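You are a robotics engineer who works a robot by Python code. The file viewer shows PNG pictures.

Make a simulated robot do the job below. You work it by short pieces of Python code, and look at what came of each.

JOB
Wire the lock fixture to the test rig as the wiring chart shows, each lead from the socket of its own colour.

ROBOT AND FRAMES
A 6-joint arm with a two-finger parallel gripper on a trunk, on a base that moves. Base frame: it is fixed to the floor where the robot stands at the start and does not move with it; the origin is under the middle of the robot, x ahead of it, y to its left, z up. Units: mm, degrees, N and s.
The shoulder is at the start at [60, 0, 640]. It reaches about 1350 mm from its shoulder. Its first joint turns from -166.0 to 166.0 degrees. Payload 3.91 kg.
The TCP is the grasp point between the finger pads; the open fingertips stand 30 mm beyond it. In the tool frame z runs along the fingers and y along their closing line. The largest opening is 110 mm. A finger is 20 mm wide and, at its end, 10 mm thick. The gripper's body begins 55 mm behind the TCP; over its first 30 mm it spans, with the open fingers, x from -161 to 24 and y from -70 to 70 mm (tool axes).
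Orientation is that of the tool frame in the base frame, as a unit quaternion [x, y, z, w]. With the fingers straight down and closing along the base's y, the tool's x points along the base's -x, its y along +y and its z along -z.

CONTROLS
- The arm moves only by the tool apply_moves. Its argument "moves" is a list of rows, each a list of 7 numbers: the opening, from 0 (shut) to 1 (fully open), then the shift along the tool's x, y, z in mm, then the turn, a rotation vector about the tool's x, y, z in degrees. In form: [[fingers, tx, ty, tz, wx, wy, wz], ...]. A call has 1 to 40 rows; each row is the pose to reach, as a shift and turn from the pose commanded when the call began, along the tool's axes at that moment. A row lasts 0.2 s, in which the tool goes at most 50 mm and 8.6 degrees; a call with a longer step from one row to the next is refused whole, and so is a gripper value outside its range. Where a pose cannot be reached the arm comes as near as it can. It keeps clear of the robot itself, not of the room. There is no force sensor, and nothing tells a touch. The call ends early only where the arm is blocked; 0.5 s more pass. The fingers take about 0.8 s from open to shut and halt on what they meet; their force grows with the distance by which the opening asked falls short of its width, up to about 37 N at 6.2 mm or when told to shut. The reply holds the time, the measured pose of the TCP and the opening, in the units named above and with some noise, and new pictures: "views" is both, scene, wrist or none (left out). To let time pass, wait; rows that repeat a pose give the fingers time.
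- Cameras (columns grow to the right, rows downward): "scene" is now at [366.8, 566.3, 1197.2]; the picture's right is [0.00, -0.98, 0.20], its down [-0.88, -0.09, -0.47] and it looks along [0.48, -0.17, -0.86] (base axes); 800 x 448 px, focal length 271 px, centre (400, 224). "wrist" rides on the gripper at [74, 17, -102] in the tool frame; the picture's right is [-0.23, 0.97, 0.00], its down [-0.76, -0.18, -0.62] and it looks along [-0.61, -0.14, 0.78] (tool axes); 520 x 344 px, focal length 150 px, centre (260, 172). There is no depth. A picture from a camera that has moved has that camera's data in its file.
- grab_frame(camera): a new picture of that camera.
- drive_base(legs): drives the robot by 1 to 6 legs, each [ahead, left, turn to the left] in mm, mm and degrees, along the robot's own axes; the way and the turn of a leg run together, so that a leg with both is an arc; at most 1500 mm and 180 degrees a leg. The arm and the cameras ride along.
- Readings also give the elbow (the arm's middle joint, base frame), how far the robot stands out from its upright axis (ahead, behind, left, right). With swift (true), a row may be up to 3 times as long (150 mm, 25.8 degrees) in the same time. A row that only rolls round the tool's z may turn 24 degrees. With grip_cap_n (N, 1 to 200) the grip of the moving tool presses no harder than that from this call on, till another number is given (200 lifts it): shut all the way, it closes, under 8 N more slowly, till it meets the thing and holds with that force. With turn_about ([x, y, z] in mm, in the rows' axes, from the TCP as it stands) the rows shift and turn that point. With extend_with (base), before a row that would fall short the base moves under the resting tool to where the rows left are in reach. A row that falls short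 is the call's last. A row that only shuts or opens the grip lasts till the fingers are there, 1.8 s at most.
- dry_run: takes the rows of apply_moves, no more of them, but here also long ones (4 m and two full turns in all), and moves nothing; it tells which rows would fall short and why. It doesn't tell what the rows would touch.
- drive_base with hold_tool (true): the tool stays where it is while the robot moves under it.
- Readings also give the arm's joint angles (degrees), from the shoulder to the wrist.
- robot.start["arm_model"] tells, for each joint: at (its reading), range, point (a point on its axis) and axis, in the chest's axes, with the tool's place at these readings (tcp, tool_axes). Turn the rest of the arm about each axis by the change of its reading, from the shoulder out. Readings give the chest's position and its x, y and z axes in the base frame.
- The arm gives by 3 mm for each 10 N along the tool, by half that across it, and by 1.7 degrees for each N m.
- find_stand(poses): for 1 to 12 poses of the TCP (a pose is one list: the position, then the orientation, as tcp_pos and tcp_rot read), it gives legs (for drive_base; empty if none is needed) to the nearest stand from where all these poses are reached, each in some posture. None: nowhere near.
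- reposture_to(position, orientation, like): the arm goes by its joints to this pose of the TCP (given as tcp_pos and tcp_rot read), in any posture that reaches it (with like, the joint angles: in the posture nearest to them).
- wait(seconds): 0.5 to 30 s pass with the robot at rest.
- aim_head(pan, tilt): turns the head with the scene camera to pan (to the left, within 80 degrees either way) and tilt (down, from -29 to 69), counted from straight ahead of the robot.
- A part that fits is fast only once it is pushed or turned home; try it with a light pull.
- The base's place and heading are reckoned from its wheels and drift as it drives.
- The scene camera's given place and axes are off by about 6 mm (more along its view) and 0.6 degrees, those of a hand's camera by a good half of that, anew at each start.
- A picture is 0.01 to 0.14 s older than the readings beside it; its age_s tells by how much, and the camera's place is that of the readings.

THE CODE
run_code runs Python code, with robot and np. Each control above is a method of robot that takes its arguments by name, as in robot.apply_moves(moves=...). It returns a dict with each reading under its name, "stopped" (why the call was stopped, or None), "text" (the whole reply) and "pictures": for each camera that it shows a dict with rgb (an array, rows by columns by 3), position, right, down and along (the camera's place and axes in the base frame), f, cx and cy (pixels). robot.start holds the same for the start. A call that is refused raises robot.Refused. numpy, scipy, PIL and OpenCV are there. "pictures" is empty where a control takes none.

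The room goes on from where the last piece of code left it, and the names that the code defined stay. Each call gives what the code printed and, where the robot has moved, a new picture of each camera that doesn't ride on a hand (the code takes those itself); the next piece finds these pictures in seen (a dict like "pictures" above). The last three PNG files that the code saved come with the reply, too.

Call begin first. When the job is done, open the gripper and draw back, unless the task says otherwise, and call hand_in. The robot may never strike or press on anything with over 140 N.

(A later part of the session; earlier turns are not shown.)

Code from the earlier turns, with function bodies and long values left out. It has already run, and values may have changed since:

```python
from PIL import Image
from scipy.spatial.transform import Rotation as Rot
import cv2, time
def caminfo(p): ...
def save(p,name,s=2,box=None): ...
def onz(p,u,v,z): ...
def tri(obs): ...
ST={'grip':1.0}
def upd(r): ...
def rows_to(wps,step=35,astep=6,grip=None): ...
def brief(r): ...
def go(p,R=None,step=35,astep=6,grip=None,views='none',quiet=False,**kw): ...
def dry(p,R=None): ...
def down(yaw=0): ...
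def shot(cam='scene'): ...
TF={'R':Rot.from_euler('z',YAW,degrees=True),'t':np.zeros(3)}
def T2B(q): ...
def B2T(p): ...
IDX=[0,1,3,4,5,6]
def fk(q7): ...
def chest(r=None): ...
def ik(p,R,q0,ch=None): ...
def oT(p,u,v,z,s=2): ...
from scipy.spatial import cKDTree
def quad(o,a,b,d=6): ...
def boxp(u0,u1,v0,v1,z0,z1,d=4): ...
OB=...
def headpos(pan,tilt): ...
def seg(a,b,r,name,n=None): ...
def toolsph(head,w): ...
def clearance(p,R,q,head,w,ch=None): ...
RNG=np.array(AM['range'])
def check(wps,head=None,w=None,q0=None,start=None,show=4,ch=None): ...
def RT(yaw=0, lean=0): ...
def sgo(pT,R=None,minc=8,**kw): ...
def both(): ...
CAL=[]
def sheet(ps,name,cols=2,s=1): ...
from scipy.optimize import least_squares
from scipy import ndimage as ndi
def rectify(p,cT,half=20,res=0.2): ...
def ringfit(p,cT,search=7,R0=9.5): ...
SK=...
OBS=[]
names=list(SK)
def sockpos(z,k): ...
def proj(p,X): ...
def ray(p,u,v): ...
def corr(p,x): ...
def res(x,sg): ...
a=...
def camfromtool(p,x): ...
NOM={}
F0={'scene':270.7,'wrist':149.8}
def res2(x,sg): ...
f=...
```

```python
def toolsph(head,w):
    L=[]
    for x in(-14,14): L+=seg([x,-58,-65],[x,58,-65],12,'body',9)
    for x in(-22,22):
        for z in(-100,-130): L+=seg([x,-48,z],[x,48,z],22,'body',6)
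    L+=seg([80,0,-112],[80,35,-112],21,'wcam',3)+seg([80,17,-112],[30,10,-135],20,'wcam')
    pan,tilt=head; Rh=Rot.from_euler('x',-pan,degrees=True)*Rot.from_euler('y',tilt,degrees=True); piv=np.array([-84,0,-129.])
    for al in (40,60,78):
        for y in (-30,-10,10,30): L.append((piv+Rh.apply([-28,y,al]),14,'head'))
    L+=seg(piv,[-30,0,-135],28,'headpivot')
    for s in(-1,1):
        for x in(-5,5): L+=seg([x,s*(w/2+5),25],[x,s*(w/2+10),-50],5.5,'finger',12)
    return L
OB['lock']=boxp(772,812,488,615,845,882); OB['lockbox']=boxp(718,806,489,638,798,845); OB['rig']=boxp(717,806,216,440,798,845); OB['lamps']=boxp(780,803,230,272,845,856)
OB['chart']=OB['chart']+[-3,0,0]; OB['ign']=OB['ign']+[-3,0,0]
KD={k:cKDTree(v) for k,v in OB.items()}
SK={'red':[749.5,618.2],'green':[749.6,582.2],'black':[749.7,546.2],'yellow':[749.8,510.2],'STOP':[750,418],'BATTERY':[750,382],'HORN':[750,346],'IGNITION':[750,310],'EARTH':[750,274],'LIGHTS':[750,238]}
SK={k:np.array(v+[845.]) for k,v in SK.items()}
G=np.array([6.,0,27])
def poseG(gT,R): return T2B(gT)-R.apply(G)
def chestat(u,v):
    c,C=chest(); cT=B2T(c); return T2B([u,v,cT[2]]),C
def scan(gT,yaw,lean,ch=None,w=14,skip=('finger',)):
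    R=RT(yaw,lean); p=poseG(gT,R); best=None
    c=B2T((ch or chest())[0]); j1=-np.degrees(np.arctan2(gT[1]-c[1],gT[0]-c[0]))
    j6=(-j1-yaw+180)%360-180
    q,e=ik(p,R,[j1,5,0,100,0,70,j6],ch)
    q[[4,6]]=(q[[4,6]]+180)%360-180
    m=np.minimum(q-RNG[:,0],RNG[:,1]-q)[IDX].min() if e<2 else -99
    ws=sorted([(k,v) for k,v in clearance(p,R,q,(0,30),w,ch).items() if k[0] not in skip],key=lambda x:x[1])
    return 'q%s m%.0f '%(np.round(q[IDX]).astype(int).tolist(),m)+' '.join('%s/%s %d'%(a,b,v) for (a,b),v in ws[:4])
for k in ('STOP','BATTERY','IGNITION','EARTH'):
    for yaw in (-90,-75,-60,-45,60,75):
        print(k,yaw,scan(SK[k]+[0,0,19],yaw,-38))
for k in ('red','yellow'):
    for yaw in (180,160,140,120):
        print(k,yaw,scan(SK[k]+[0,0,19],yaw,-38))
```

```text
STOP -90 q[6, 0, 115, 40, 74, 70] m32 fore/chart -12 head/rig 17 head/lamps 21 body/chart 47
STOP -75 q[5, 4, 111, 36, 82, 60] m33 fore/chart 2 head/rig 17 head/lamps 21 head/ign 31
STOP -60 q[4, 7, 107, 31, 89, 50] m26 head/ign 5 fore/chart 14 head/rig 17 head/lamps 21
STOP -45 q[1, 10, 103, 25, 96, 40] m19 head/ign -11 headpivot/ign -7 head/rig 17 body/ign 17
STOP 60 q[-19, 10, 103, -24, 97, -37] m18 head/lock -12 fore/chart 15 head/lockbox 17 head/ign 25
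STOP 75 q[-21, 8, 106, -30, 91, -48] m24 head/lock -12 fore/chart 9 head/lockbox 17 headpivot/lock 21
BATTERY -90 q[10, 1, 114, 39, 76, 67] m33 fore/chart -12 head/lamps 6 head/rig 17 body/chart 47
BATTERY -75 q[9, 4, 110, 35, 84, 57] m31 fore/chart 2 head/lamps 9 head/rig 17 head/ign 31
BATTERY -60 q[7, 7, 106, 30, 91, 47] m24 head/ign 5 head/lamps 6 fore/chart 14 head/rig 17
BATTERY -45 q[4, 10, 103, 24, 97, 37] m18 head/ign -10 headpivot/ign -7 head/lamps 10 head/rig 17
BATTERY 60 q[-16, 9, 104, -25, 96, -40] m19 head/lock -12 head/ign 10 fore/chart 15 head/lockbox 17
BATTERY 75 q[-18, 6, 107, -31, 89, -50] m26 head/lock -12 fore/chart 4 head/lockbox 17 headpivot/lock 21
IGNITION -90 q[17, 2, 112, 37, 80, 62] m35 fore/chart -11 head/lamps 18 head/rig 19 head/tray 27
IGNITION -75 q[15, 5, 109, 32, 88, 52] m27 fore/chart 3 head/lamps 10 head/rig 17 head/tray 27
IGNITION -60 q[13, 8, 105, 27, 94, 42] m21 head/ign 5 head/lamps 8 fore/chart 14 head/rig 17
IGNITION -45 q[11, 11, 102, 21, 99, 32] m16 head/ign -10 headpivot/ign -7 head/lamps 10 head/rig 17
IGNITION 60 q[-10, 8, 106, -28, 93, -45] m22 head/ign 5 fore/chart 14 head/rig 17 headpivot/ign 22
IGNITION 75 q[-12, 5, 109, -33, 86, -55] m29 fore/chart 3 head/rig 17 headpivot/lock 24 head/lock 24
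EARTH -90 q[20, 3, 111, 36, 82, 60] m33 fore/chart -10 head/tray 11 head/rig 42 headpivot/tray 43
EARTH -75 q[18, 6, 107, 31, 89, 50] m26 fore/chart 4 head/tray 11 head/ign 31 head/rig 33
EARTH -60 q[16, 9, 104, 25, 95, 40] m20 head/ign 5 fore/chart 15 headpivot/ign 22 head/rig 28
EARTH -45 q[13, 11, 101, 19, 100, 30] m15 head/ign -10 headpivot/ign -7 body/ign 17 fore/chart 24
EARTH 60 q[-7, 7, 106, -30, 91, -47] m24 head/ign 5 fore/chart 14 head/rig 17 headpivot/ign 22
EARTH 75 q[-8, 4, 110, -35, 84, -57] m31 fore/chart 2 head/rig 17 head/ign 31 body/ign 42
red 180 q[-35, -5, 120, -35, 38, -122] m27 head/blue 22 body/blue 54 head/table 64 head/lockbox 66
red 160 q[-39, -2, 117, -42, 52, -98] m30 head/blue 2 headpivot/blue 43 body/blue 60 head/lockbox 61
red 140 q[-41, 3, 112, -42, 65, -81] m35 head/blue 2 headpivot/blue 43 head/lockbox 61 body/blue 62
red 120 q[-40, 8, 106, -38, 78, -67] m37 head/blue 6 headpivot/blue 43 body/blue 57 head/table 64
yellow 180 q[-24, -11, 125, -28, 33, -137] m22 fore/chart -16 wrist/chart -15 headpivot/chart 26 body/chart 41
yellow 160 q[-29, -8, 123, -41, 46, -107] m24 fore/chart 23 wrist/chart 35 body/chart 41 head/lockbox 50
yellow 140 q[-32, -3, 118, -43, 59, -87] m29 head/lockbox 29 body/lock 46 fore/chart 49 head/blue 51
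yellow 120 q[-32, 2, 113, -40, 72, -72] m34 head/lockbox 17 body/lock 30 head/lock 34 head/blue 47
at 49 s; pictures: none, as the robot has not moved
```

```python
for k in ('STOP','BATTERY','IGNITION','EARTH'):
    for yaw,lean in ((0,0),(-90,0),(-45,0),(0,-8)):
        print(k,yaw,lean,scan(SK[k]+[0,0,19],yaw,lean))
for ch in (chestat(230,330),chestat(150,330)):
    print(scan(SK['BATTERY']+[0,0,19],0,0,ch))
print('picks')
for nm,g,yaw in (('g1',[742,760,803],-160),('g2',[758,722,803],-158),('b1',[475,620,803],-167),('b2',[487,582,803],-166),('r1',[942,570,803],-90),('r2',[976,563,803],-90),('y1',[868,-90,803],88),('y2',[828,-78,803],88)):
    for lean in (52,30,0): print(nm,lean,scan(np.array(g,float),yaw,lean,w=30))
```

```text
STOP 0 0 q[-9, 0, 109, 0, 71, 9] m38 fore/chart 26 wcam/chart 40 head/ign 47 head/lock 56
STOP -90 0 q[-8, -1, 110, 0, 71, 99] m37 fore/chart 23 body/chart 52 body/ign 72 head/chart 75
STOP -45 0 q[-9, -1, 110, 0, 71, 54] m37 fore/chart 25 head/ign 48 body/chart 59 body/lock 65
STOP 0 -8 q[-8, 3, 106, 1, 79, 8] m36 head/ign 28 fore/chart 33 headpivot/ign 36 head/lock 50
BATTERY 0 0 q[-5, -1, 110, 0, 71, 6] m37 fore/chart 26 wcam/chart 33 head/ign 47 headpivot/ign 61
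BATTERY -90 0 q[-5, -1, 111, 0, 71, 95] m36 fore/chart 23 body/chart 52 body/ign 72 head/lamps 75
BATTERY -45 0 q[-5, -1, 110, 0, 71, 50] m37 fore/chart 25 head/ign 47 body/chart 59 wcam/chart 67
BATTERY 0 -8 q[-5, 2, 107, 1, 79, 5] m36 head/ign 28 fore/chart 33 headpivot/ign 36 wcam/chart 54
IGNITION 0 0 q[2, -1, 110, 0, 71, -2] m37 fore/chart 25 wcam/chart 33 head/ign 47 headpivot/ign 61
IGNITION -90 0 q[3, -2, 111, 0, 71, 88] m36 fore/chart 23 body/chart 51 head/lamps 68 body/ign 72
IGNITION -45 0 q[2, -1, 110, 0, 71, 43] m37 fore/chart 25 head/ign 47 wcam/chart 54 body/chart 59
IGNITION 0 -8 q[2, 2, 107, 0, 79, -2] m36 head/ign 28 fore/chart 33 headpivot/ign 36 wcam/chart 54
EARTH 0 0 q[6, -1, 110, 0, 71, -5] m37 fore/chart 26 wcam/chart 33 head/ign 47 headpivot/ign 61
EARTH -90 0 q[6, -1, 110, 0, 71, 84] m37 fore/chart 23 body/chart 51 body/ign 72 head/lamps 74
EARTH -45 0 q[6, -1, 110, 0, 71, 39] m37 fore/chart 25 head/ign 47 wcam/chart 54 body/chart 59
EARTH 0 -8 q[5, 2, 107, -1, 79, -5] m36 head/ign 28 fore/chart 33 headpivot/ign 36 wcam/chart 54
q[-6, -5, 114, 0, 71, 6] m33 fore/chart 26 wcam/chart 33 head/ign 47 headpivot/ign 61
q[-5, 3, 106, 0, 71, 5] m41 fore/chart 25 wcam/chart 33 head/ign 47 headpivot/ign 61
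picks
g1 52 q[-34, 32, 81, 13, 118, -165] m-3 wcam/table 11 upper/table 34 body/table 43 wrist/table 60
g1 30 q[-35, 24, 87, 8, 98, -165] m7 head/blue 50 upper/table 64 wcam/table 67 body/table 68
g1 0 q[-38, 13, 100, 0, 67, -162] m10 head/blue 3 body/blue 44 head/table 65 body/lockbox 66
g2 52 q[-32, 31, 82, 9, 118, -169] m-3 wcam/table 11 upper/table 33 body/table 43 body/lockbox 55
g2 30 q[-33, 23, 88, 5, 98, -170] m2 body/lockbox 50 body/lock 52 head/lockbox 61 head/blue 62
g2 0 q[-35, 12, 102, 0, 67, -167] m5 head/blue 11 head/lockbox 32 body/lock 36 body/lockbox 42
b1 52 q[-36, 5, 120, 18, 104, -161] m11 body/keys -5 body/blue -4 wcam/blue 5 wrist/blue 7
b1 30 q[-39, -4, 123, 13, 88, -158] m14 body/keys 7 wcam/blue 19 body/blue 43 head/keys 54
b1 0 q[-46, -15, 130, 0, 65, -147] m17 body/keys 26 head/keys 62 head/table 65 body/chart 80
b2 52 q[-32, 4, 121, 15, 105, -165] m7 body/blue 6 wcam/table 11 body/keys 29 wrist/blue 32
b2 30 q[-35, -5, 124, 10, 89, -162] m10 body/keys 35 body/blue 46 body/chart 48 wcam/blue 50
b2 0 q[-41, -17, 131, 0, 66, -153] m16 body/chart 41 body/keys 53 head/table 65 wcam/chart 73
r1 52 q[-29, 31, 82, -44, 96, 126] m19 wcam/table 11 upper/table 32 fore0/chart 37 body/table 43
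r1 30 q[-25, 26, 84, -27, 84, 121] m31 fore0/chart 27 fore/chart 45 upper/table 46 body/lock 60
r1 0 q[-17, 21, 88, 0, 71, 107] m44 headpivot/ign 4 head/ign 15 fore0/chart 25 fore/chart 35
r2 52 q[-28, 33, 78, -45, 97, 124] m18 wcam/table 11 upper/table 20 fore0/chart 26 upper/chart 42
r2 30 q[-24, 29, 79, -27, 85, 119] m30 fore0/chart 20 upper/table 34 fore/chart 52 head/ign 66
r2 0 q[-16, 24, 84, 0, 72, 106] m43 fore0/chart 25 headpivot/ign 31 fore/ign 31 fore/chart 38
y1 52 q[42, 34, 77, 39, 104, -132] m11 wrist/fuel 0 fore/fuel 1 wcam/table 11 fore0/chart 18
y1 30 q[38, 29, 80, 24, 90, -130] m25 fore0/chart 7 fore/chart 19 wcam/fuel 46 upper/table 51
y1 0 q[31, 22, 87, 0, 71, -119] m44 head/ign 16 fore/chart 17 headpivot/ign 18 fore0/chart 26
y2 52 q[43, 31, 83, 38, 103, -134] m12 body/tray 11 wcam/table 11 wcam/tray 22 fore0/chart 28
y2 30 q[39, 25, 86, 24, 89, -132] m26 body/tray 18 fore0/chart 21 fore/chart 26 wcam/tray 30
y2 0 q[32, 18, 93, 0, 69, -120] m46 head/ign 10 fore/chart 10 body/tray 31 headpivot/ign 42
at 49 s; pictures: none, as the robot has not moved
```

```python
s,w=both()
Image.fromarray(np.hstack([s['rgb'][240:320,170:250],s['rgb'][240:320,540:620]])).resize((1600,800),Image.BICUBIC).save('a.png')
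Image.fromarray(np.hstack([w['rgb'][140:180,185:225],w['rgb'][112:152,312:352]])).resize((1600,800),Image.BICUBIC).save('b.png')
FS,FW=s,w
```

```text
at 50 s; pictures: scene, a.png, b.png
```

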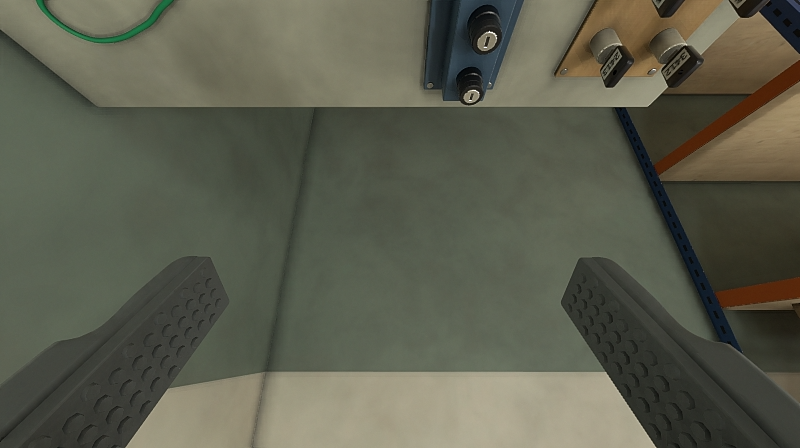

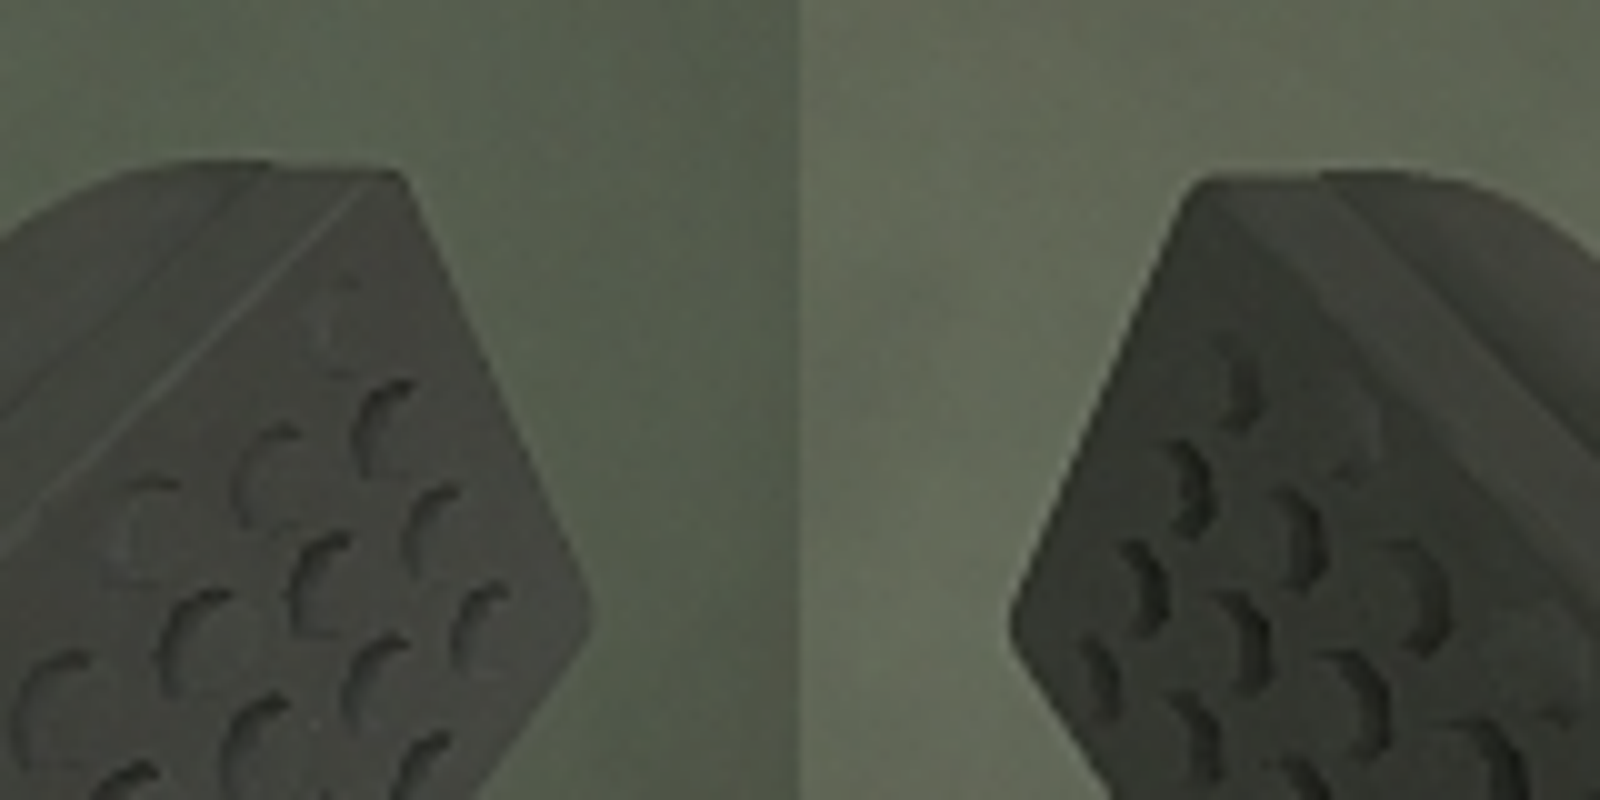

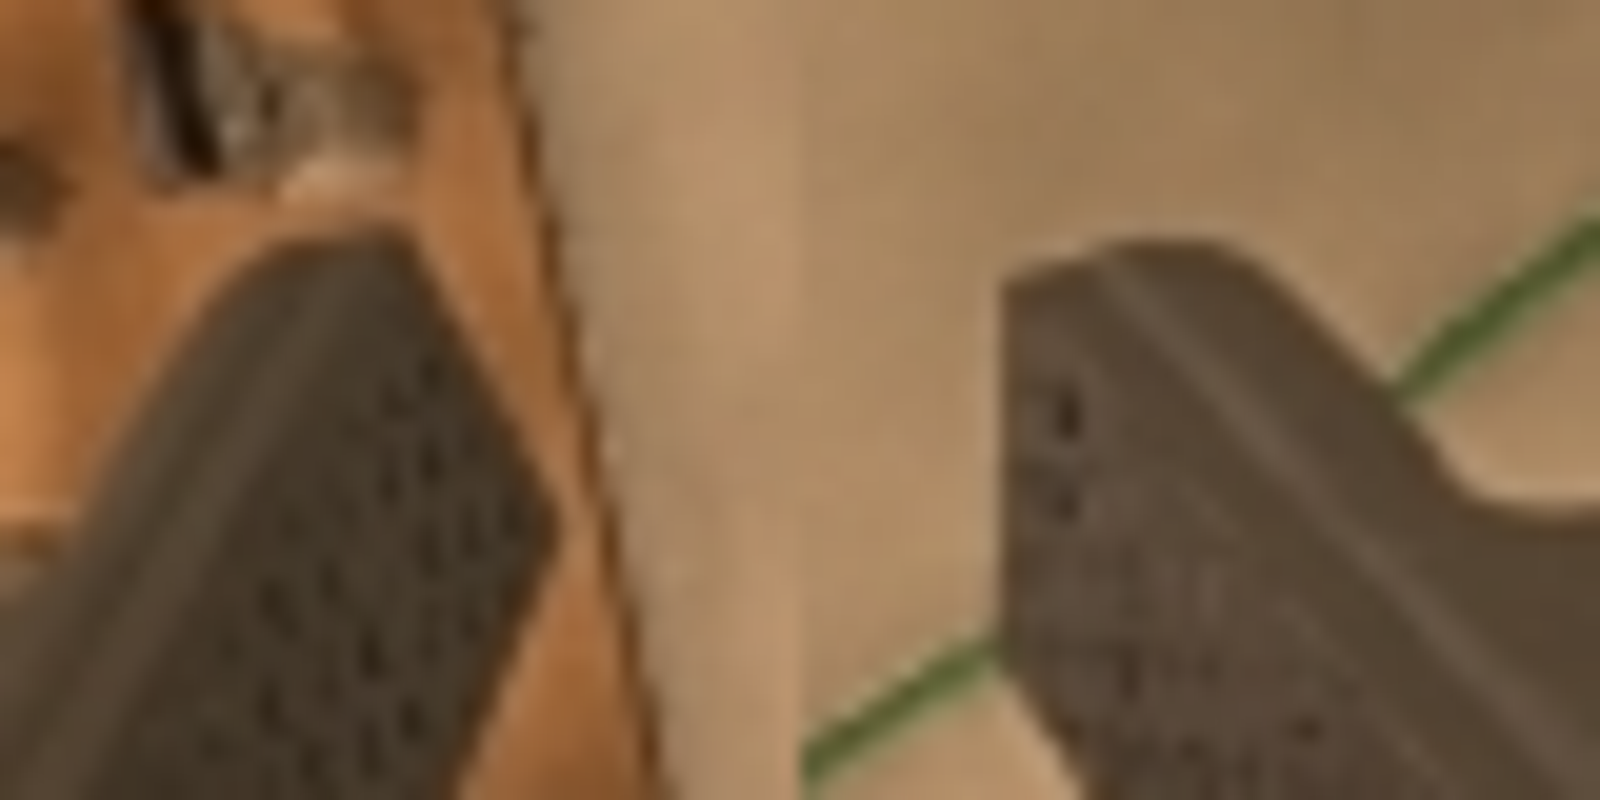

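```python
FO=[('scene',(-1,1),(210.5,257)),('scene',(1,1),(229.7,301.7)),('scene',(-1,-1),(579.8,257.8)),('scene',(1,-1),(560.7,302.3)),
('wrist',(1,-1),(205.3,151.3)),('wrist',(-1,-1),(213.1,166.3)),('wrist',(1,1),(322,126.2)),('wrist',(-1,1),(322,145.3))]
CXY={'scene':(400.,224.),'wrist':(260.,172.)}
def mkcam(cam,x,tp=np.zeros(3),tR=Rot.identity()):
    M=(tR*Rot.from_rotvec(np.radians(x[3:6]))*NOM[cam][1]).as_matrix()
    return dict(position=tp+tR.apply(NOM[cam][0]+x[:3]),right=M[:,0],down=M[:,1],along=M[:,2],f=F0[cam]*(1+x[6]/100),k1=x[7]/100,cx=CXY[cam][0],cy=CXY[cam][1])
pid={id(p):i for i,c in enumerate(CAL) for p in c}
def res3(x,sg):
    cs={'scene':x[:8],'wrist':x[8:16]}; out=[]; D=x[24:].reshape(-1,6)
    for p,k,uv in OBS:
        d=D[pid[id(p)]]
        out+=list((proj(mkcam(p['cam'],cs[p['cam']],p['tp']+d[:3],Rot.from_rotvec(np.radians(d[3:]))*p['tR']),T2B(sockpos(x[16:21],k)))-uv)/0.15)
    for cam,(a,b),uv in FO: out+=list((proj(mkcam(cam,cs[cam]),[a*x[21],b*x[22],x[23]])-uv)/0.4)
    sig=np.array([6,6,8,.8,.8,.8]+sg+[4,4,5,.6,.6,.6]+sg)
    return np.r_[out,x[:16]/sig,(x[21:24]-[10,55.1,30])/[.5,.5,.4],(D/[.7,.7,.7,.3,.3,.3]).ravel()]
for sg in ([2,5],[1e-3,1e-3]):
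    f=least_squares(res3,np.r_[np.zeros(16),749.5,618,845,0,36,10,55,30,np.zeros(48)],args=(sg,),loss='soft_l1')
    n=2*len(OBS); print(sg,'\n',f.x[:8],'\n',f.x[8:16],'\n',f.x[16:24],np.sqrt(np.mean(f.fun[:n]**2))*.15,f.fun[n:n+16]*.4,f.cost)
    print(f.x[24:].reshape(-1,6))
    if sg[0]==2: XC=f.x.copy()
```

```text
[2, 5] 
 [ 0.07 -3.05 -0.49 -0.45  0.26  0.22  0.78 -0.6 ] 
 [-4.27 -4.45  6.57 -0.31 -0.19 -0.12 -1.14 -0.14] 
 [749.8  618.13 843.67   0.05  35.96   9.32  55.28  29.97] 0.14782630646278727 [-0.31  0.02  0.23 -0.17 -0.36 -0.12  0.34  0.39 -0.17  0.11  0.03  0.06 -0.06  0.   -0.62 -0.51] 46.62054536969197
[[ 0.13 -0.42  0.71  0.   -0.03  0.  ]
 [ 0.03 -0.28  0.05  0.07  0.01  0.04]
 [-0.23 -0.21 -0.06  0.1   0.09 -0.1 ]
 [-0.1   0.16 -0.52  0.09  0.02 -0.15]
 [ 0.19  0.57  0.27  0.11 -0.06 -0.04]
 [-0.45  0.13  0.46  0.3   0.18  0.11]
 [ 0.08  0.41 -0.57  0.24 -0.01  0.01]
 [ 0.3  -0.28 -0.3   0.07 -0.08  0.07]]
[0.001, 0.001] 
 [ 0.65 -2.93 -0.23 -0.41  0.04  0.19  0.   -0.  ] 
 [-3.2  -3.73  5.21 -0.17 -0.21 -0.05 -0.    0.  ] 
 [750.04 618.05 843.66   0.04  36.     9.29  55.2   29.96] 0.16135791293558804 [-0.36 -0.02  0.14 -0.13 -0.3  -0.16  0.42  0.36 -0.06  0.07  0.08 -0.07 -0.31  0.08 -0.77 -0.55] 53.55719776889434
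[[ 0.1  -0.49  0.65  0.   -0.02 -0.  ]
 [-0.13 -0.39  0.09  0.11  0.1   0.03]
 [-0.24 -0.07 -0.24 -0.03  0.08 -0.07]
 [-0.15  0.14 -0.52  0.06  0.03 -0.13]
 [ 0.21  0.38  0.25  0.08 -0.07 -0.08]
 [-0.28 -0.15  0.45  0.25  0.13  0.07]
 [ 0.1   0.67 -0.53  0.13 -0.04  0.09]
 [ 0.41  0.01 -0.12  0.01 -0.13  0.04]]
at 50 s; pictures: none, as the robot has not moved
```

```python
XC=f.x.copy(); CX={'scene':XC[:8],'wrist':XC[8:16]}
def fix(p):
    q=mkcam(p['cam'],CX[p['cam']],p['tp'],p['tR']); q.update(rgb=p['rgb'],cam=p['cam'],tp=p['tp'],tR=p['tR']); return q
def look():
    s,w=both(); return fix(s),fix(w)
for i,k in enumerate(names): SK[k]=np.array([750.04,618.05-36*i,843.7])
def gmask(im):
    im=im.astype(float); return np.clip((im[...,1]-im[...,0])/(im.sum(2)+30)*6,0,1)
vs=[fix(CAL[i][0]) for i in (0,1,2,3,6,7)]
for z in np.arange(797,809,1.):
    ms=[gmask(rectify(p,[745,735,z],40,0.4)) for p in vs]
    print(z,round(np.mean(np.var(ms,axis=0))*1e3,3),end=' | ')
def topview(p,cT,half=40,res=0.1,grid=10):
    im=rectify(p,cT,half,res).copy(); n=im.shape[0]
    for a in range(int(np.ceil((cT[0]-half)/grid))*grid,int(cT[0]+half)+1,grid):
        y=int(round(n//2-(a-cT[0])/res)); cv2.line(im,(0,y),(12,y),(255,255,0),1); cv2.putText(im,str(a),(14,y+4),0,0.45,(255,255,0),1)
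        for b in range(int(np.ceil((cT[1]-half)/grid))*grid,int(cT[1]+half)+1,grid):
            x=int(round(n//2-(b-cT[1])/res)); cv2.drawMarker(im,(x,y),(0,255,255),cv2.MARKER_CROSS,7,1)
    for b in range(int(np.ceil((cT[1]-half)/grid))*grid,int(cT[1]+half)+1,grid):
        x=int(round(n//2-(b-cT[1])/res)); cv2.putText(im,str(b),(x-14,12),0,0.45,(255,255,0),1)
    return im
sheet([topview(vs[2],[740,735,803]),topview(vs[5],[740,735,803])],'a.png')
sgo([720,620,1120],RT(0,0),quiet=True)
sgo([745,480,1120],RT(0,0),quiet=True)
sgo([760,400,1000],RT(0,0),quiet=True)
RV1=look(); save(RV1[0],'b.png',2)
```

```text
797.0 16.203 | 798.0 15.125 | 799.0 14.375 | 800.0 13.929 | 801.0 13.472 | 802.0 13.256 | 803.0 13.552 | 804.0 14.44 | 805.0 15.88 | 806.0 17.767 | 807.0 19.983 | 808.0 22.5 | qend [-29.   2.   0.  83.  -0.  95.  29.] jointmargin 20 idx 5 jump 8 [('upper/table', 129), ('finger/chart', 131), ('headpivot/chart', 141)]
qend [-15.  -1.   0.  86.  -0.  95.  15.] jointmargin 20 idx 5 jump 3 [('finger/chart', 113), ('upper/table', 133), ('body/chart', 148)]
qend [-7. -2.  0. 99. -0. 82.  7.] jointmargin 23 idx 5 jump 3 [('wcam/chart', 60), ('finger/lock', 92), ('head/ign', 98)]
at 58 s; pictures: scene, a.png, b.png
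```

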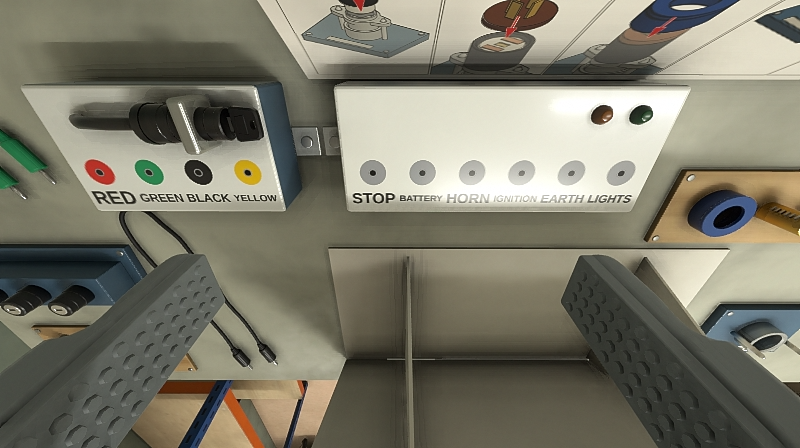

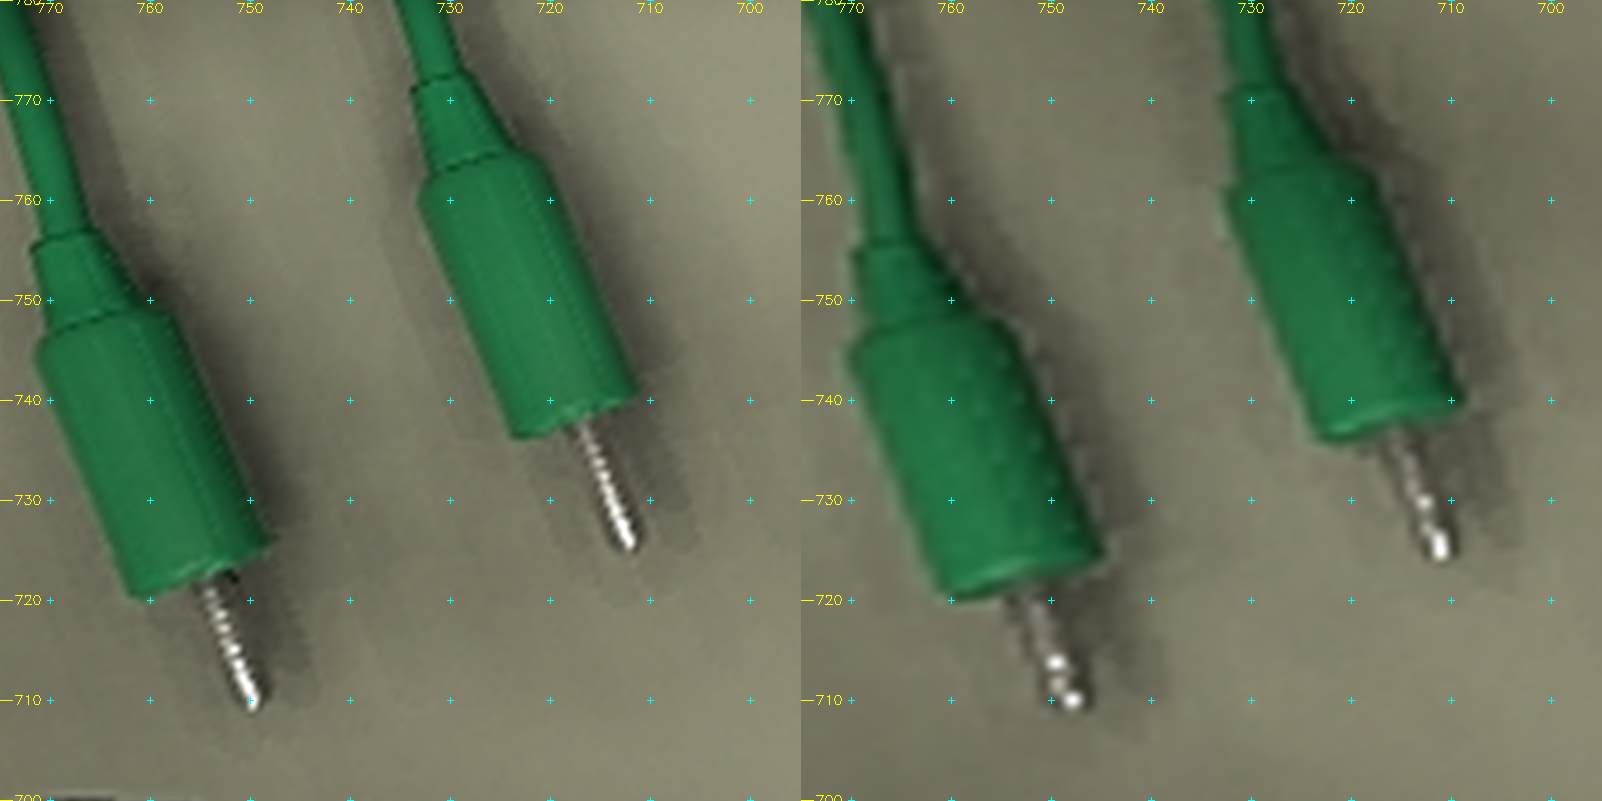

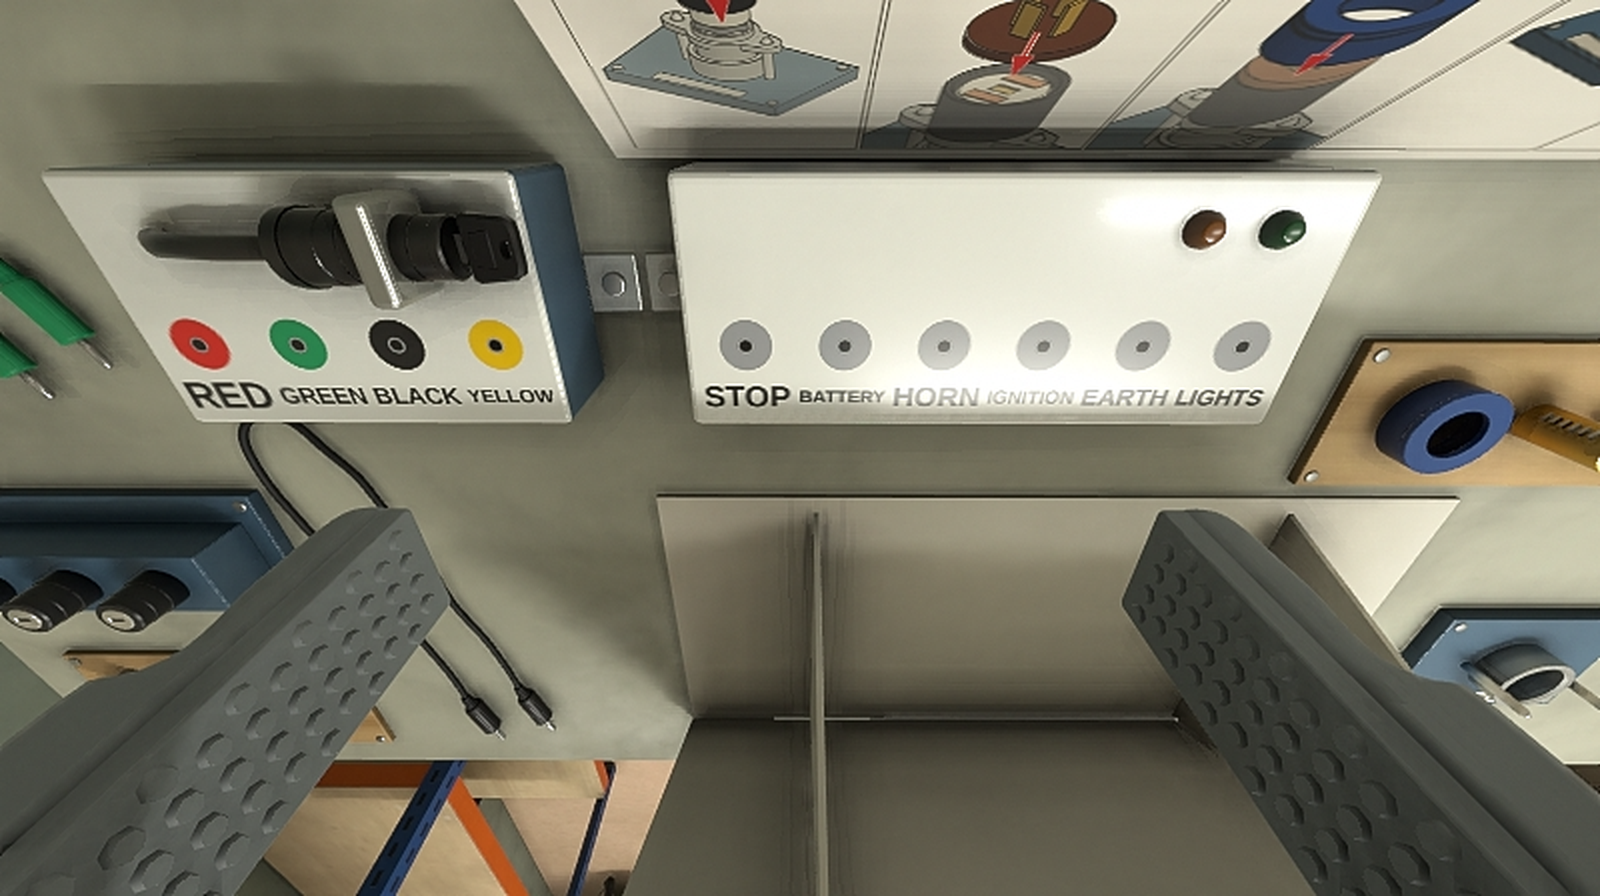

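```python
for k in SK:
    c=SK[k].copy(); c[2]=843.7; f1=ringfit(RV1[0],c); f2=ringfit(RV1[1],c)
    print(k,f1 and (f1['T'],round(f1['r'],1),round(f1['inl'],2)),f2 and (f2['T'],round(f2['inl'],2)))
PL=dict(r=6.5,L=26,pin=14.5)
def cmap(rgb,col):
    im=cv2.GaussianBlur(rgb.astype(np.float32),(0,0),0.6); R,Gc,B=im[...,0],im[...,1],im[...,2]
    if col=='green': return (Gc-R)/40
    if col=='red': return (R-Gc)/80
    if col=='yellow': return ((R+Gc)/2-B)/80
    return -(R+Gc+B)/3/60
def circ(c,a,r,n=48):
    e1=np.cross(a,[0.3,0.5,0.81]); e1/=np.linalg.norm(e1); e2=np.cross(a,e1); t=np.linspace(0,2*np.pi,n,endpoint=False)
    return c+r*(np.cos(t)[:,None]*e1+np.sin(t)[:,None]*e2)
def contour(p,S,a,r=None,L=None,smax=None,rear=True):
    # S shoulder centre (base frame), a unit toward the pin. returns 3D outline points of the body
    r=r or PL['r']; L=L or PL['L']; o=np.array(p['position']); d=o-S; ax=d@a; dp=d-ax*a; D=np.linalg.norm(dp); e1=dp/D; e2=np.cross(a,e1)
    al=np.arccos(min(r/D,0.999)); pts=[]; tan=[]
    for sg in(-1,1):
        for s in np.linspace(1.5,smax or L-2,12): pts.append(S-a*s+r*(np.cos(al)*e1+sg*np.sin(al)*e2)); tan.append(a)
    if ax<0: th=np.r_[np.linspace(-al*0.8,-0.45,5),np.linspace(0.45,al*0.8,5)]
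    else: th=np.r_[np.linspace(al+0.3,np.pi-0.5,5),-np.linspace(al+0.3,np.pi-0.5,5)]
    for t in th: pts.append(S+r*(np.cos(t)*e1+np.sin(t)*e2)); tan.append(-np.sin(t)*e1+np.cos(t)*e2)
    return np.array(pts),np.array(tan)
def edges(p,M,S,a,rng,**kw):
    P,Tn=contour(p,S,a,**kw); uv=proj(p,P); t=proj(p,P+0.1*Tn)-uv; t/=np.linalg.norm(t,axis=1)[:,None]; n=np.c_[-t[:,1],t[:,0]]
    cen=proj(p,S-a*8); n*=np.sign(((uv-cen)*n).sum(1))[:,None]
    ds=np.arange(-rng,rng+.01,0.1); xy=uv[:,None,:]+n[:,None,:]*ds[None,:,None]
    pr=ndi.map_coordinates(M,[xy[...,1]-0.5,xy[...,0]-0.5],order=1,mode='nearest'); g=-ndi.gaussian_filter1d(pr,5,axis=1,order=1,mode='nearest')*10
    j=g.argmax(1); wv=g.max(1); ok=(j>1)&(j<len(ds)-2)&(wv>0.04)
    return uv+n*ds[j][:,None],n,ok
def fitplug(views,col,model,x0,sig,rngs=(7,4,2.5,2),**kw):
    x=np.array(x0,float); Ms=[cmap(p['rgb'],col) for p in views]
    for rng in rngs:
        S,a,ex=model(x); E=[edges(p,M,S,a,rng*(0.6 if p['cam']=='wrist' else 1),**{**kw,**ex}) for p,M in zip(views,Ms)]
        def rs(y):
            S,a,ex=model(y); out=[]
            for p,(e,n,ok) in zip(views,E):
                uv=proj(p,contour(p,S,a,**{**kw,**ex})[0]); out+=list((((uv-e)*n).sum(1))[ok])
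            return np.r_[out,0.3*(y-x0)/sig]
        f=least_squares(rs,x,loss='soft_l1' if rng>3 else 'cauchy',f_scale=0.5); x=f.x
    r=f.fun[:-len(x)]
    return x,dict(n=len(r),med=round(float(np.median(np.abs(r))),2),inl=int((np.abs(r)<0.7).sum()),E=E)
def overlay(p,S,a,E=None,half=45,s=8,extra=(),cen=None):
    c=np.round(proj(p,S-a*5) if cen is None else cen).astype(int); x0,y0=c[0]-half,c[1]-half
    im=np.array(Image.fromarray(p['rgb']).crop((x0,y0,x0+2*half,y0+2*half)).resize((2*half*s,2*half*s),Image.BICUBIC))
    im=(255*(im/255.)**0.75).astype(np.uint8)
    f=lambda uv:tuple(np.round((uv-[x0,y0])*s).astype(int).tolist())
    for q in proj(p,contour(p,S,a)[0]): cv2.circle(im,f(q),2,(0,255,255),-1)
    for q in proj(p,circ(S-a*PL['L'],a,PL['r'],16)): cv2.circle(im,f(q),1,(0,255,255),-1)
    tip=S+a*(PL['pin']-2); rr=np.linalg.norm(proj(p,tip+2*np.array(p['right']))-proj(p,tip))*s
    cv2.circle(im,f(proj(p,tip)),int(rr),(255,0,255),1)
    if E is not None:
        for q in E[0][E[2]]: cv2.circle(im,f(q),2,(255,255,255),1)
    for q in extra: cv2.drawMarker(im,f(proj(p,q)),(255,128,0),cv2.MARKER_CROSS,14,1)
    return im
def dirT(yaw,el=0): return TF['R'].apply([np.cos(np.radians(yaw))*np.cos(np.radians(el)),np.sin(np.radians(yaw))*np.cos(np.radians(el)),np.sin(np.radians(el))])
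mfull=lambda x:(T2B(x[:3]),dirT(x[3],x[4]),dict(r=x[5]))
ims=[]
for x0 in ([723,755,805,-158,0,6.5],[738.5,717.5,805,-158,0,6.5]):
    x,inf=fitplug(vs,'green',mfull,x0,np.array([5,5,5,5,5,1])); print(x,inf['n'],inf['med'])
    S,a,_=mfull(x); ims+=[overlay(vs[i],S,a,inf['E'][i],half=50,s=5) for i in (0,2,4)]
sheet(ims,'a.png',3)
```

```text
red (array([751.23, 620.65, 843.7 ]), np.float64(9.6), np.float64(1.0)) (array([750.4 , 618.69, 843.7 ]), np.float64(0.98))
green (array([751.19, 584.16, 843.7 ]), np.float64(9.6), np.float64(1.0)) (array([750.44, 582.48, 843.7 ]), np.float64(1.0))
black (array([751.21, 547.74, 843.7 ]), np.float64(9.6), np.float64(1.0)) (array([750.6 , 546.28, 843.7 ]), np.float64(0.98))
yellow (array([751.22, 511.39, 843.7 ]), np.float64(9.5), np.float64(1.0)) (array([750.66, 510.24, 843.7 ]), np.float64(0.99))
STOP (array([751.25, 419.73, 843.7 ]), np.float64(9.6), np.float64(1.0)) (array([750.85, 419.07, 843.7 ]), np.float64(0.94))
BATTERY (array([751.27, 383.59, 843.7 ]), np.float64(9.6), np.float64(1.0)) (array([751.07, 383.25, 843.7 ]), np.float64(0.84))
HORN (array([751.32, 347.58, 843.7 ]), np.float64(9.5), np.float64(1.0)) (array([751.18, 347.3 , 843.7 ]), np.float64(0.92))
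IGNITION (array([751.33, 311.66, 843.7 ]), np.float64(9.5), np.float64(1.0)) (array([751.18, 311.57, 843.7 ]), np.float64(0.91))
EARTH (array([751.26, 275.7 , 843.7 ]), np.float64(9.5), np.float64(1.0)) (array([751.42, 275.75, 843.7 ]), np.float64(0.89))
LIGHTS (array([751.21, 239.94, 843.7 ]), np.float64(9.5), np.float64(1.0)) (array([751.4, 240.2, 843.7]), np.float64(0.9))
[ 723.08  752.53  805.44 -157.68   -0.15    5.47] 204 0.47
[ 738.28  716.16  804.55 -157.72    0.14    5.56] 204 0.43
at 58 s; pictures: a.png
```

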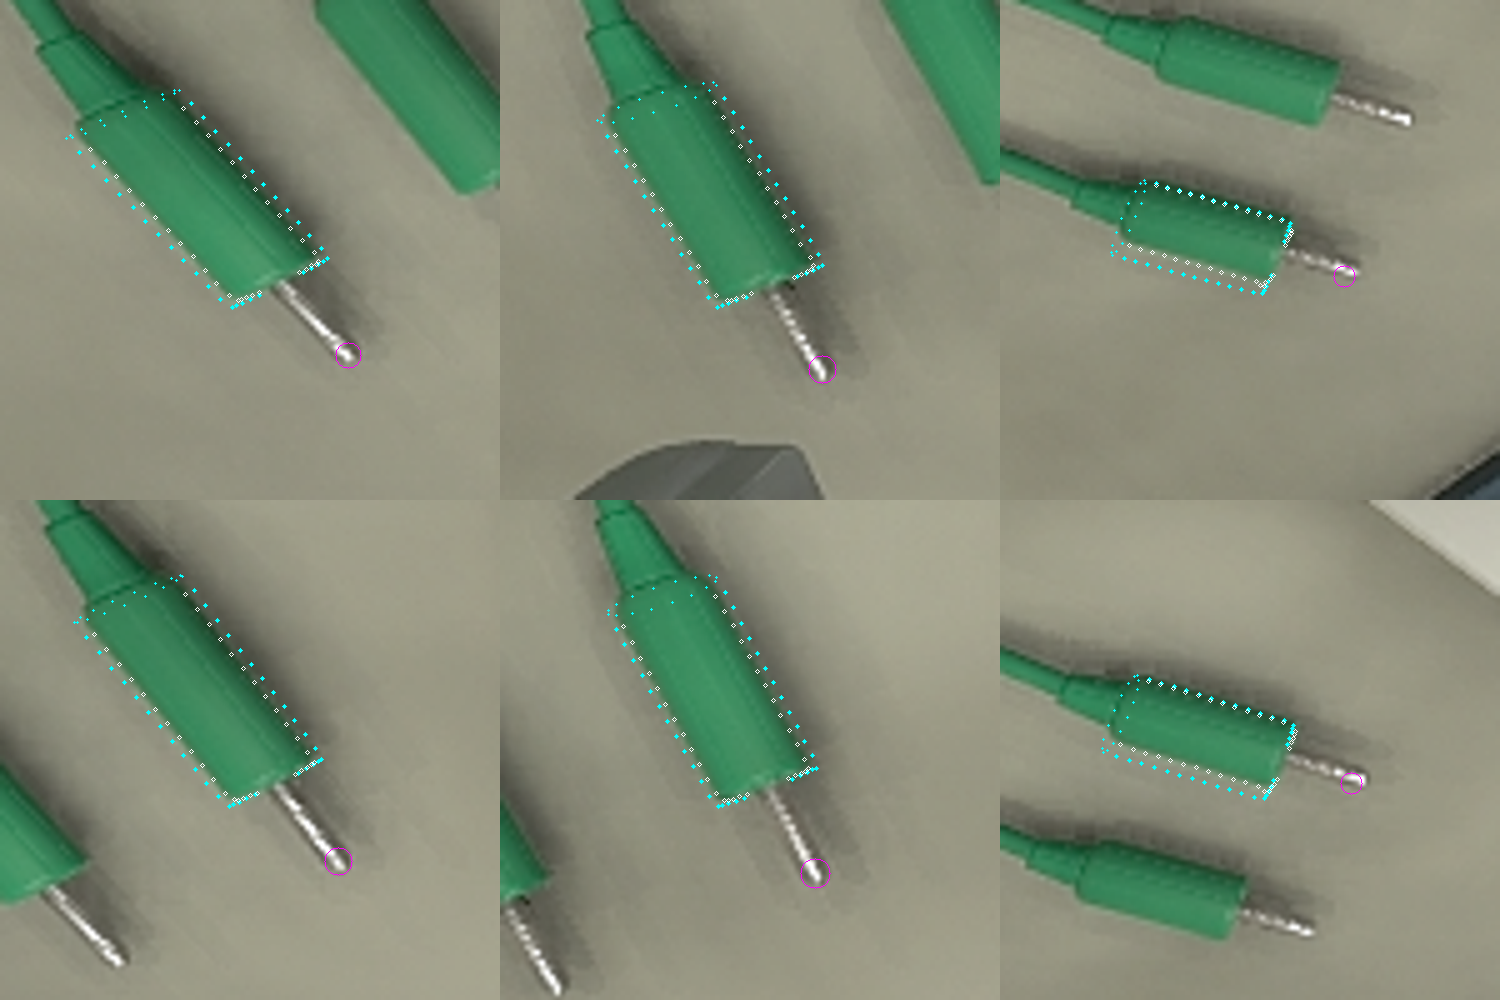

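```python
PL.update(r=5.5,L=25.5,pin=15)
for i,k in enumerate(['STOP','BATTERY','HORN','IGNITION','EARTH','LIGHTS']): SK[k]=np.array([751.,419.2-36*i,843.7])
ZT=799.3
OB['keys']=np.vstack([boxp(436,531,695,880,798,806),boxp(445,522,712,870,798,865)])
OB['blue']=np.vstack([boxp(585,657,681,886,798,806),boxp(600,645,692,876,798,838),boxp(606,640,701,870,798,872)])
OB['chart']=np.vstack([quad([461,48,800],[152,0,266],[0,426,0]),quad([600,385,1040],[45,0,-240],[0,4,0]),quad([461,387,800],[184,0,0],[0,0,40]),quad([500,387,840],[130,0,0],[60,0,120]),quad([461,48,803],[192,0,0],[0,426,0])])
OB['table'][:,2]+=1.3
KD={k:cKDTree(v) for k,v in OB.items()}
def gripto(g,**kw):
    ST['grip']=g; r=upd(robot.apply_moves(moves=[[g,0,0,0,0,0,0]],views='none',**kw)); return r
def settle(p,R,n=3,tol=0.3,verbose=False):
    for i in range(n):
        e=np.linalg.norm(p-ST['p']); ea=np.degrees((ST['R'].inv()*R).magnitude())
        if verbose: print('  err',B2T(p)-B2T(ST['p']),round(ea,2))
        if e<tol and ea<0.25: break
        go(p,R,quiet=True)
    return np.linalg.norm(p-ST['p'])
CORNER=np.array([10.,0,30])
def pickpose(ST_,yaw,th=40,sC=16.5,dz=0):
    R=RT(yaw,90-th); c=T2B([ST_[0],ST_[1],ZT+dz])-dirT(yaw)*sC
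    return c-R.apply(CORNER),R
def path(wps,minc=8,ignore=(),**kw):
    m,ws,q=check(wps,show=0); ws=[x for x in ws if x[0] not in ignore and x[0][0] not in ignore]
    print('qend',np.round(q[IDX]),'margin %.0f'%m,[(a+'/'+b,round(v)) for (a,b),v in ws[:4]])
    if m<0.5 or ws[0][1]<minc: raise Exception('unsafe')
    for p,R in wps:
        r=go(p,R,quiet=True,**kw)
        if r['stopped'] or 'short' in r['text']: print(r['text']); raise Exception('stopped')
    return r
gripto(0.3)
p,R=pickpose([466,575],-166,40,dz=60)
path([(T2B([745,470,1120]),RT(0)),(T2B([640,640,1120]),RT(0)),(T2B([560,640,1050]),RT(-85)),(T2B([520,620,960]),RT(-166)),(p,R)])
settle(p,R,verbose=True)
V=look(); save(V[0],'a.png',2); save(V[1],'b.png',2); brief(ST['r'])
```

```text
qend [-32.  -0. 118.  15. 110. 197.] margin -35 [('body/chart', 51), ('fore/chart', 53), ('finger/table', 62), ('body/blue', 63)]
Traceback (most recent call last):
  File "code23", line 33, in <module>
    path([(T2B([745,470,1120]),RT(0)),(T2B([640,640,1120]),RT(0)),(T2B([560,640,1050]),RT(-85)),(T2B([520,620,960]),RT(-166)),(p,R)])
    ~~~~^^^^^^^^^^^^^^^^^^^^^^^^^^^^^^^^^^^^^^^^^^^^^^^^^^^^^^^^^^^^^^^^^^^^^^^^^^^^^^^^^^^^^^^^^^^^^^^^^^^^^^^^^^^^^^^^^^^^^^^^^^^^^
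  File "code23", line 26, in path
    if m<0.5 or ws[0][1]<minc: raise Exception('unsafe')
                               ^^^^^^^^^^^^^^^^^^^^^^^^^
Exception: unsafe
at 59 s; pictures: scene
```

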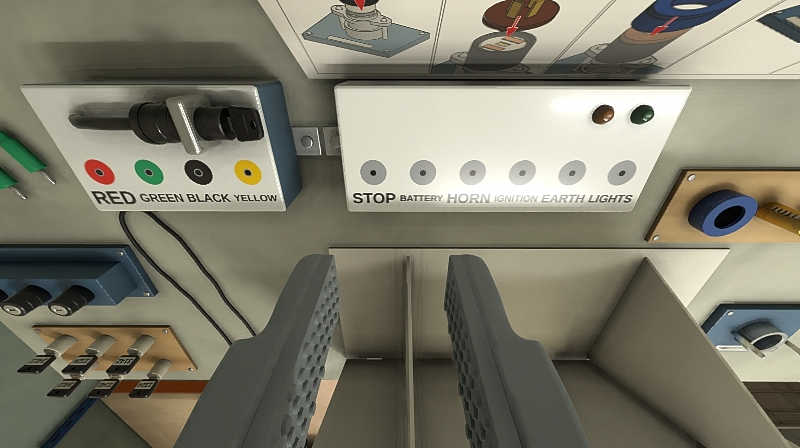

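```python
path([(T2B([745,470,1120]),RT(0)),(T2B([640,640,1120]),RT(30)),(T2B([560,640,1050]),RT(115)),(T2B([520,620,960]),RT(194)),(p,R)])
settle(p,R,verbose=True)
V=look(); save(V[0],'a.png',2); save(V[1],'b.png',2); brief(ST['r'])
```

```text
qend [ -32.   -0.  118.   15.  110. -163.] margin 5 [('body/chart', 51), ('fore/chart', 53), ('finger/table', 62), ('body/blue', 63)]
time_s: 71.3
tcp_pos: [422.9, 653.6, 904.9]
tcp_rot: [0.932, 0.177, -0.312, 0.055]
grip_width: 32.8
joint angles: [-33.6, -4.5, 0.0, 116.6, 12.4, 102.7, -161.3]
elbow: [139.9, 348.9, 1235.6]
out of reach, approached as far as the arm can: row 8 (row 8: the arm would meet the robot's body; short by 12.0 mm and 7.0 degrees)
joints allow a turn about the tool's z of: [320.0, 0.0]
robot x, y, heading: [79.8, 342.2, 7.8]
stands out: [569.0, 305.0, 350.0, 305.0]
chest position: [142.3, 351.6, 640.3]
chest axes: [[0.991, 0.134, -0.0023], [-0.134, 0.991, -0.0009], [0.0021, 0.0012, 1.0]]
head pan, tilt: [0.0, 30.0]
Traceback (most recent call last):
  File "code24", line 2, in <module>
    path([(T2B([745,470,1120]),RT(0)),(T2B([640,640,1120]),RT(30)),(T2B([560,640,1050]),RT(115)),(T2B([520,620,960]),RT(194)),(p,R)])
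    ~~~~^^^^^^^^^^^^^^^^^^^^^^^^^^^^^^^^^^^^^^^^^^^^^^^^^^^^^^^^^^^^^^^^^^^^^^^^^^^^^^^^^^^^^^^^^^^^^^^^^^^^^^^^^^^^^^^^^^^^^^^^^^^^^
  File "code23", line 29, in path
    if r['stopped'] or 'short' in r['text']: print(r['text']); raise Exception('stopped')
                                                               ^^^^^^^^^^^^^^^^^^^^^^^^^^
Exception: stopped
at 71 s; pictures: scene
```

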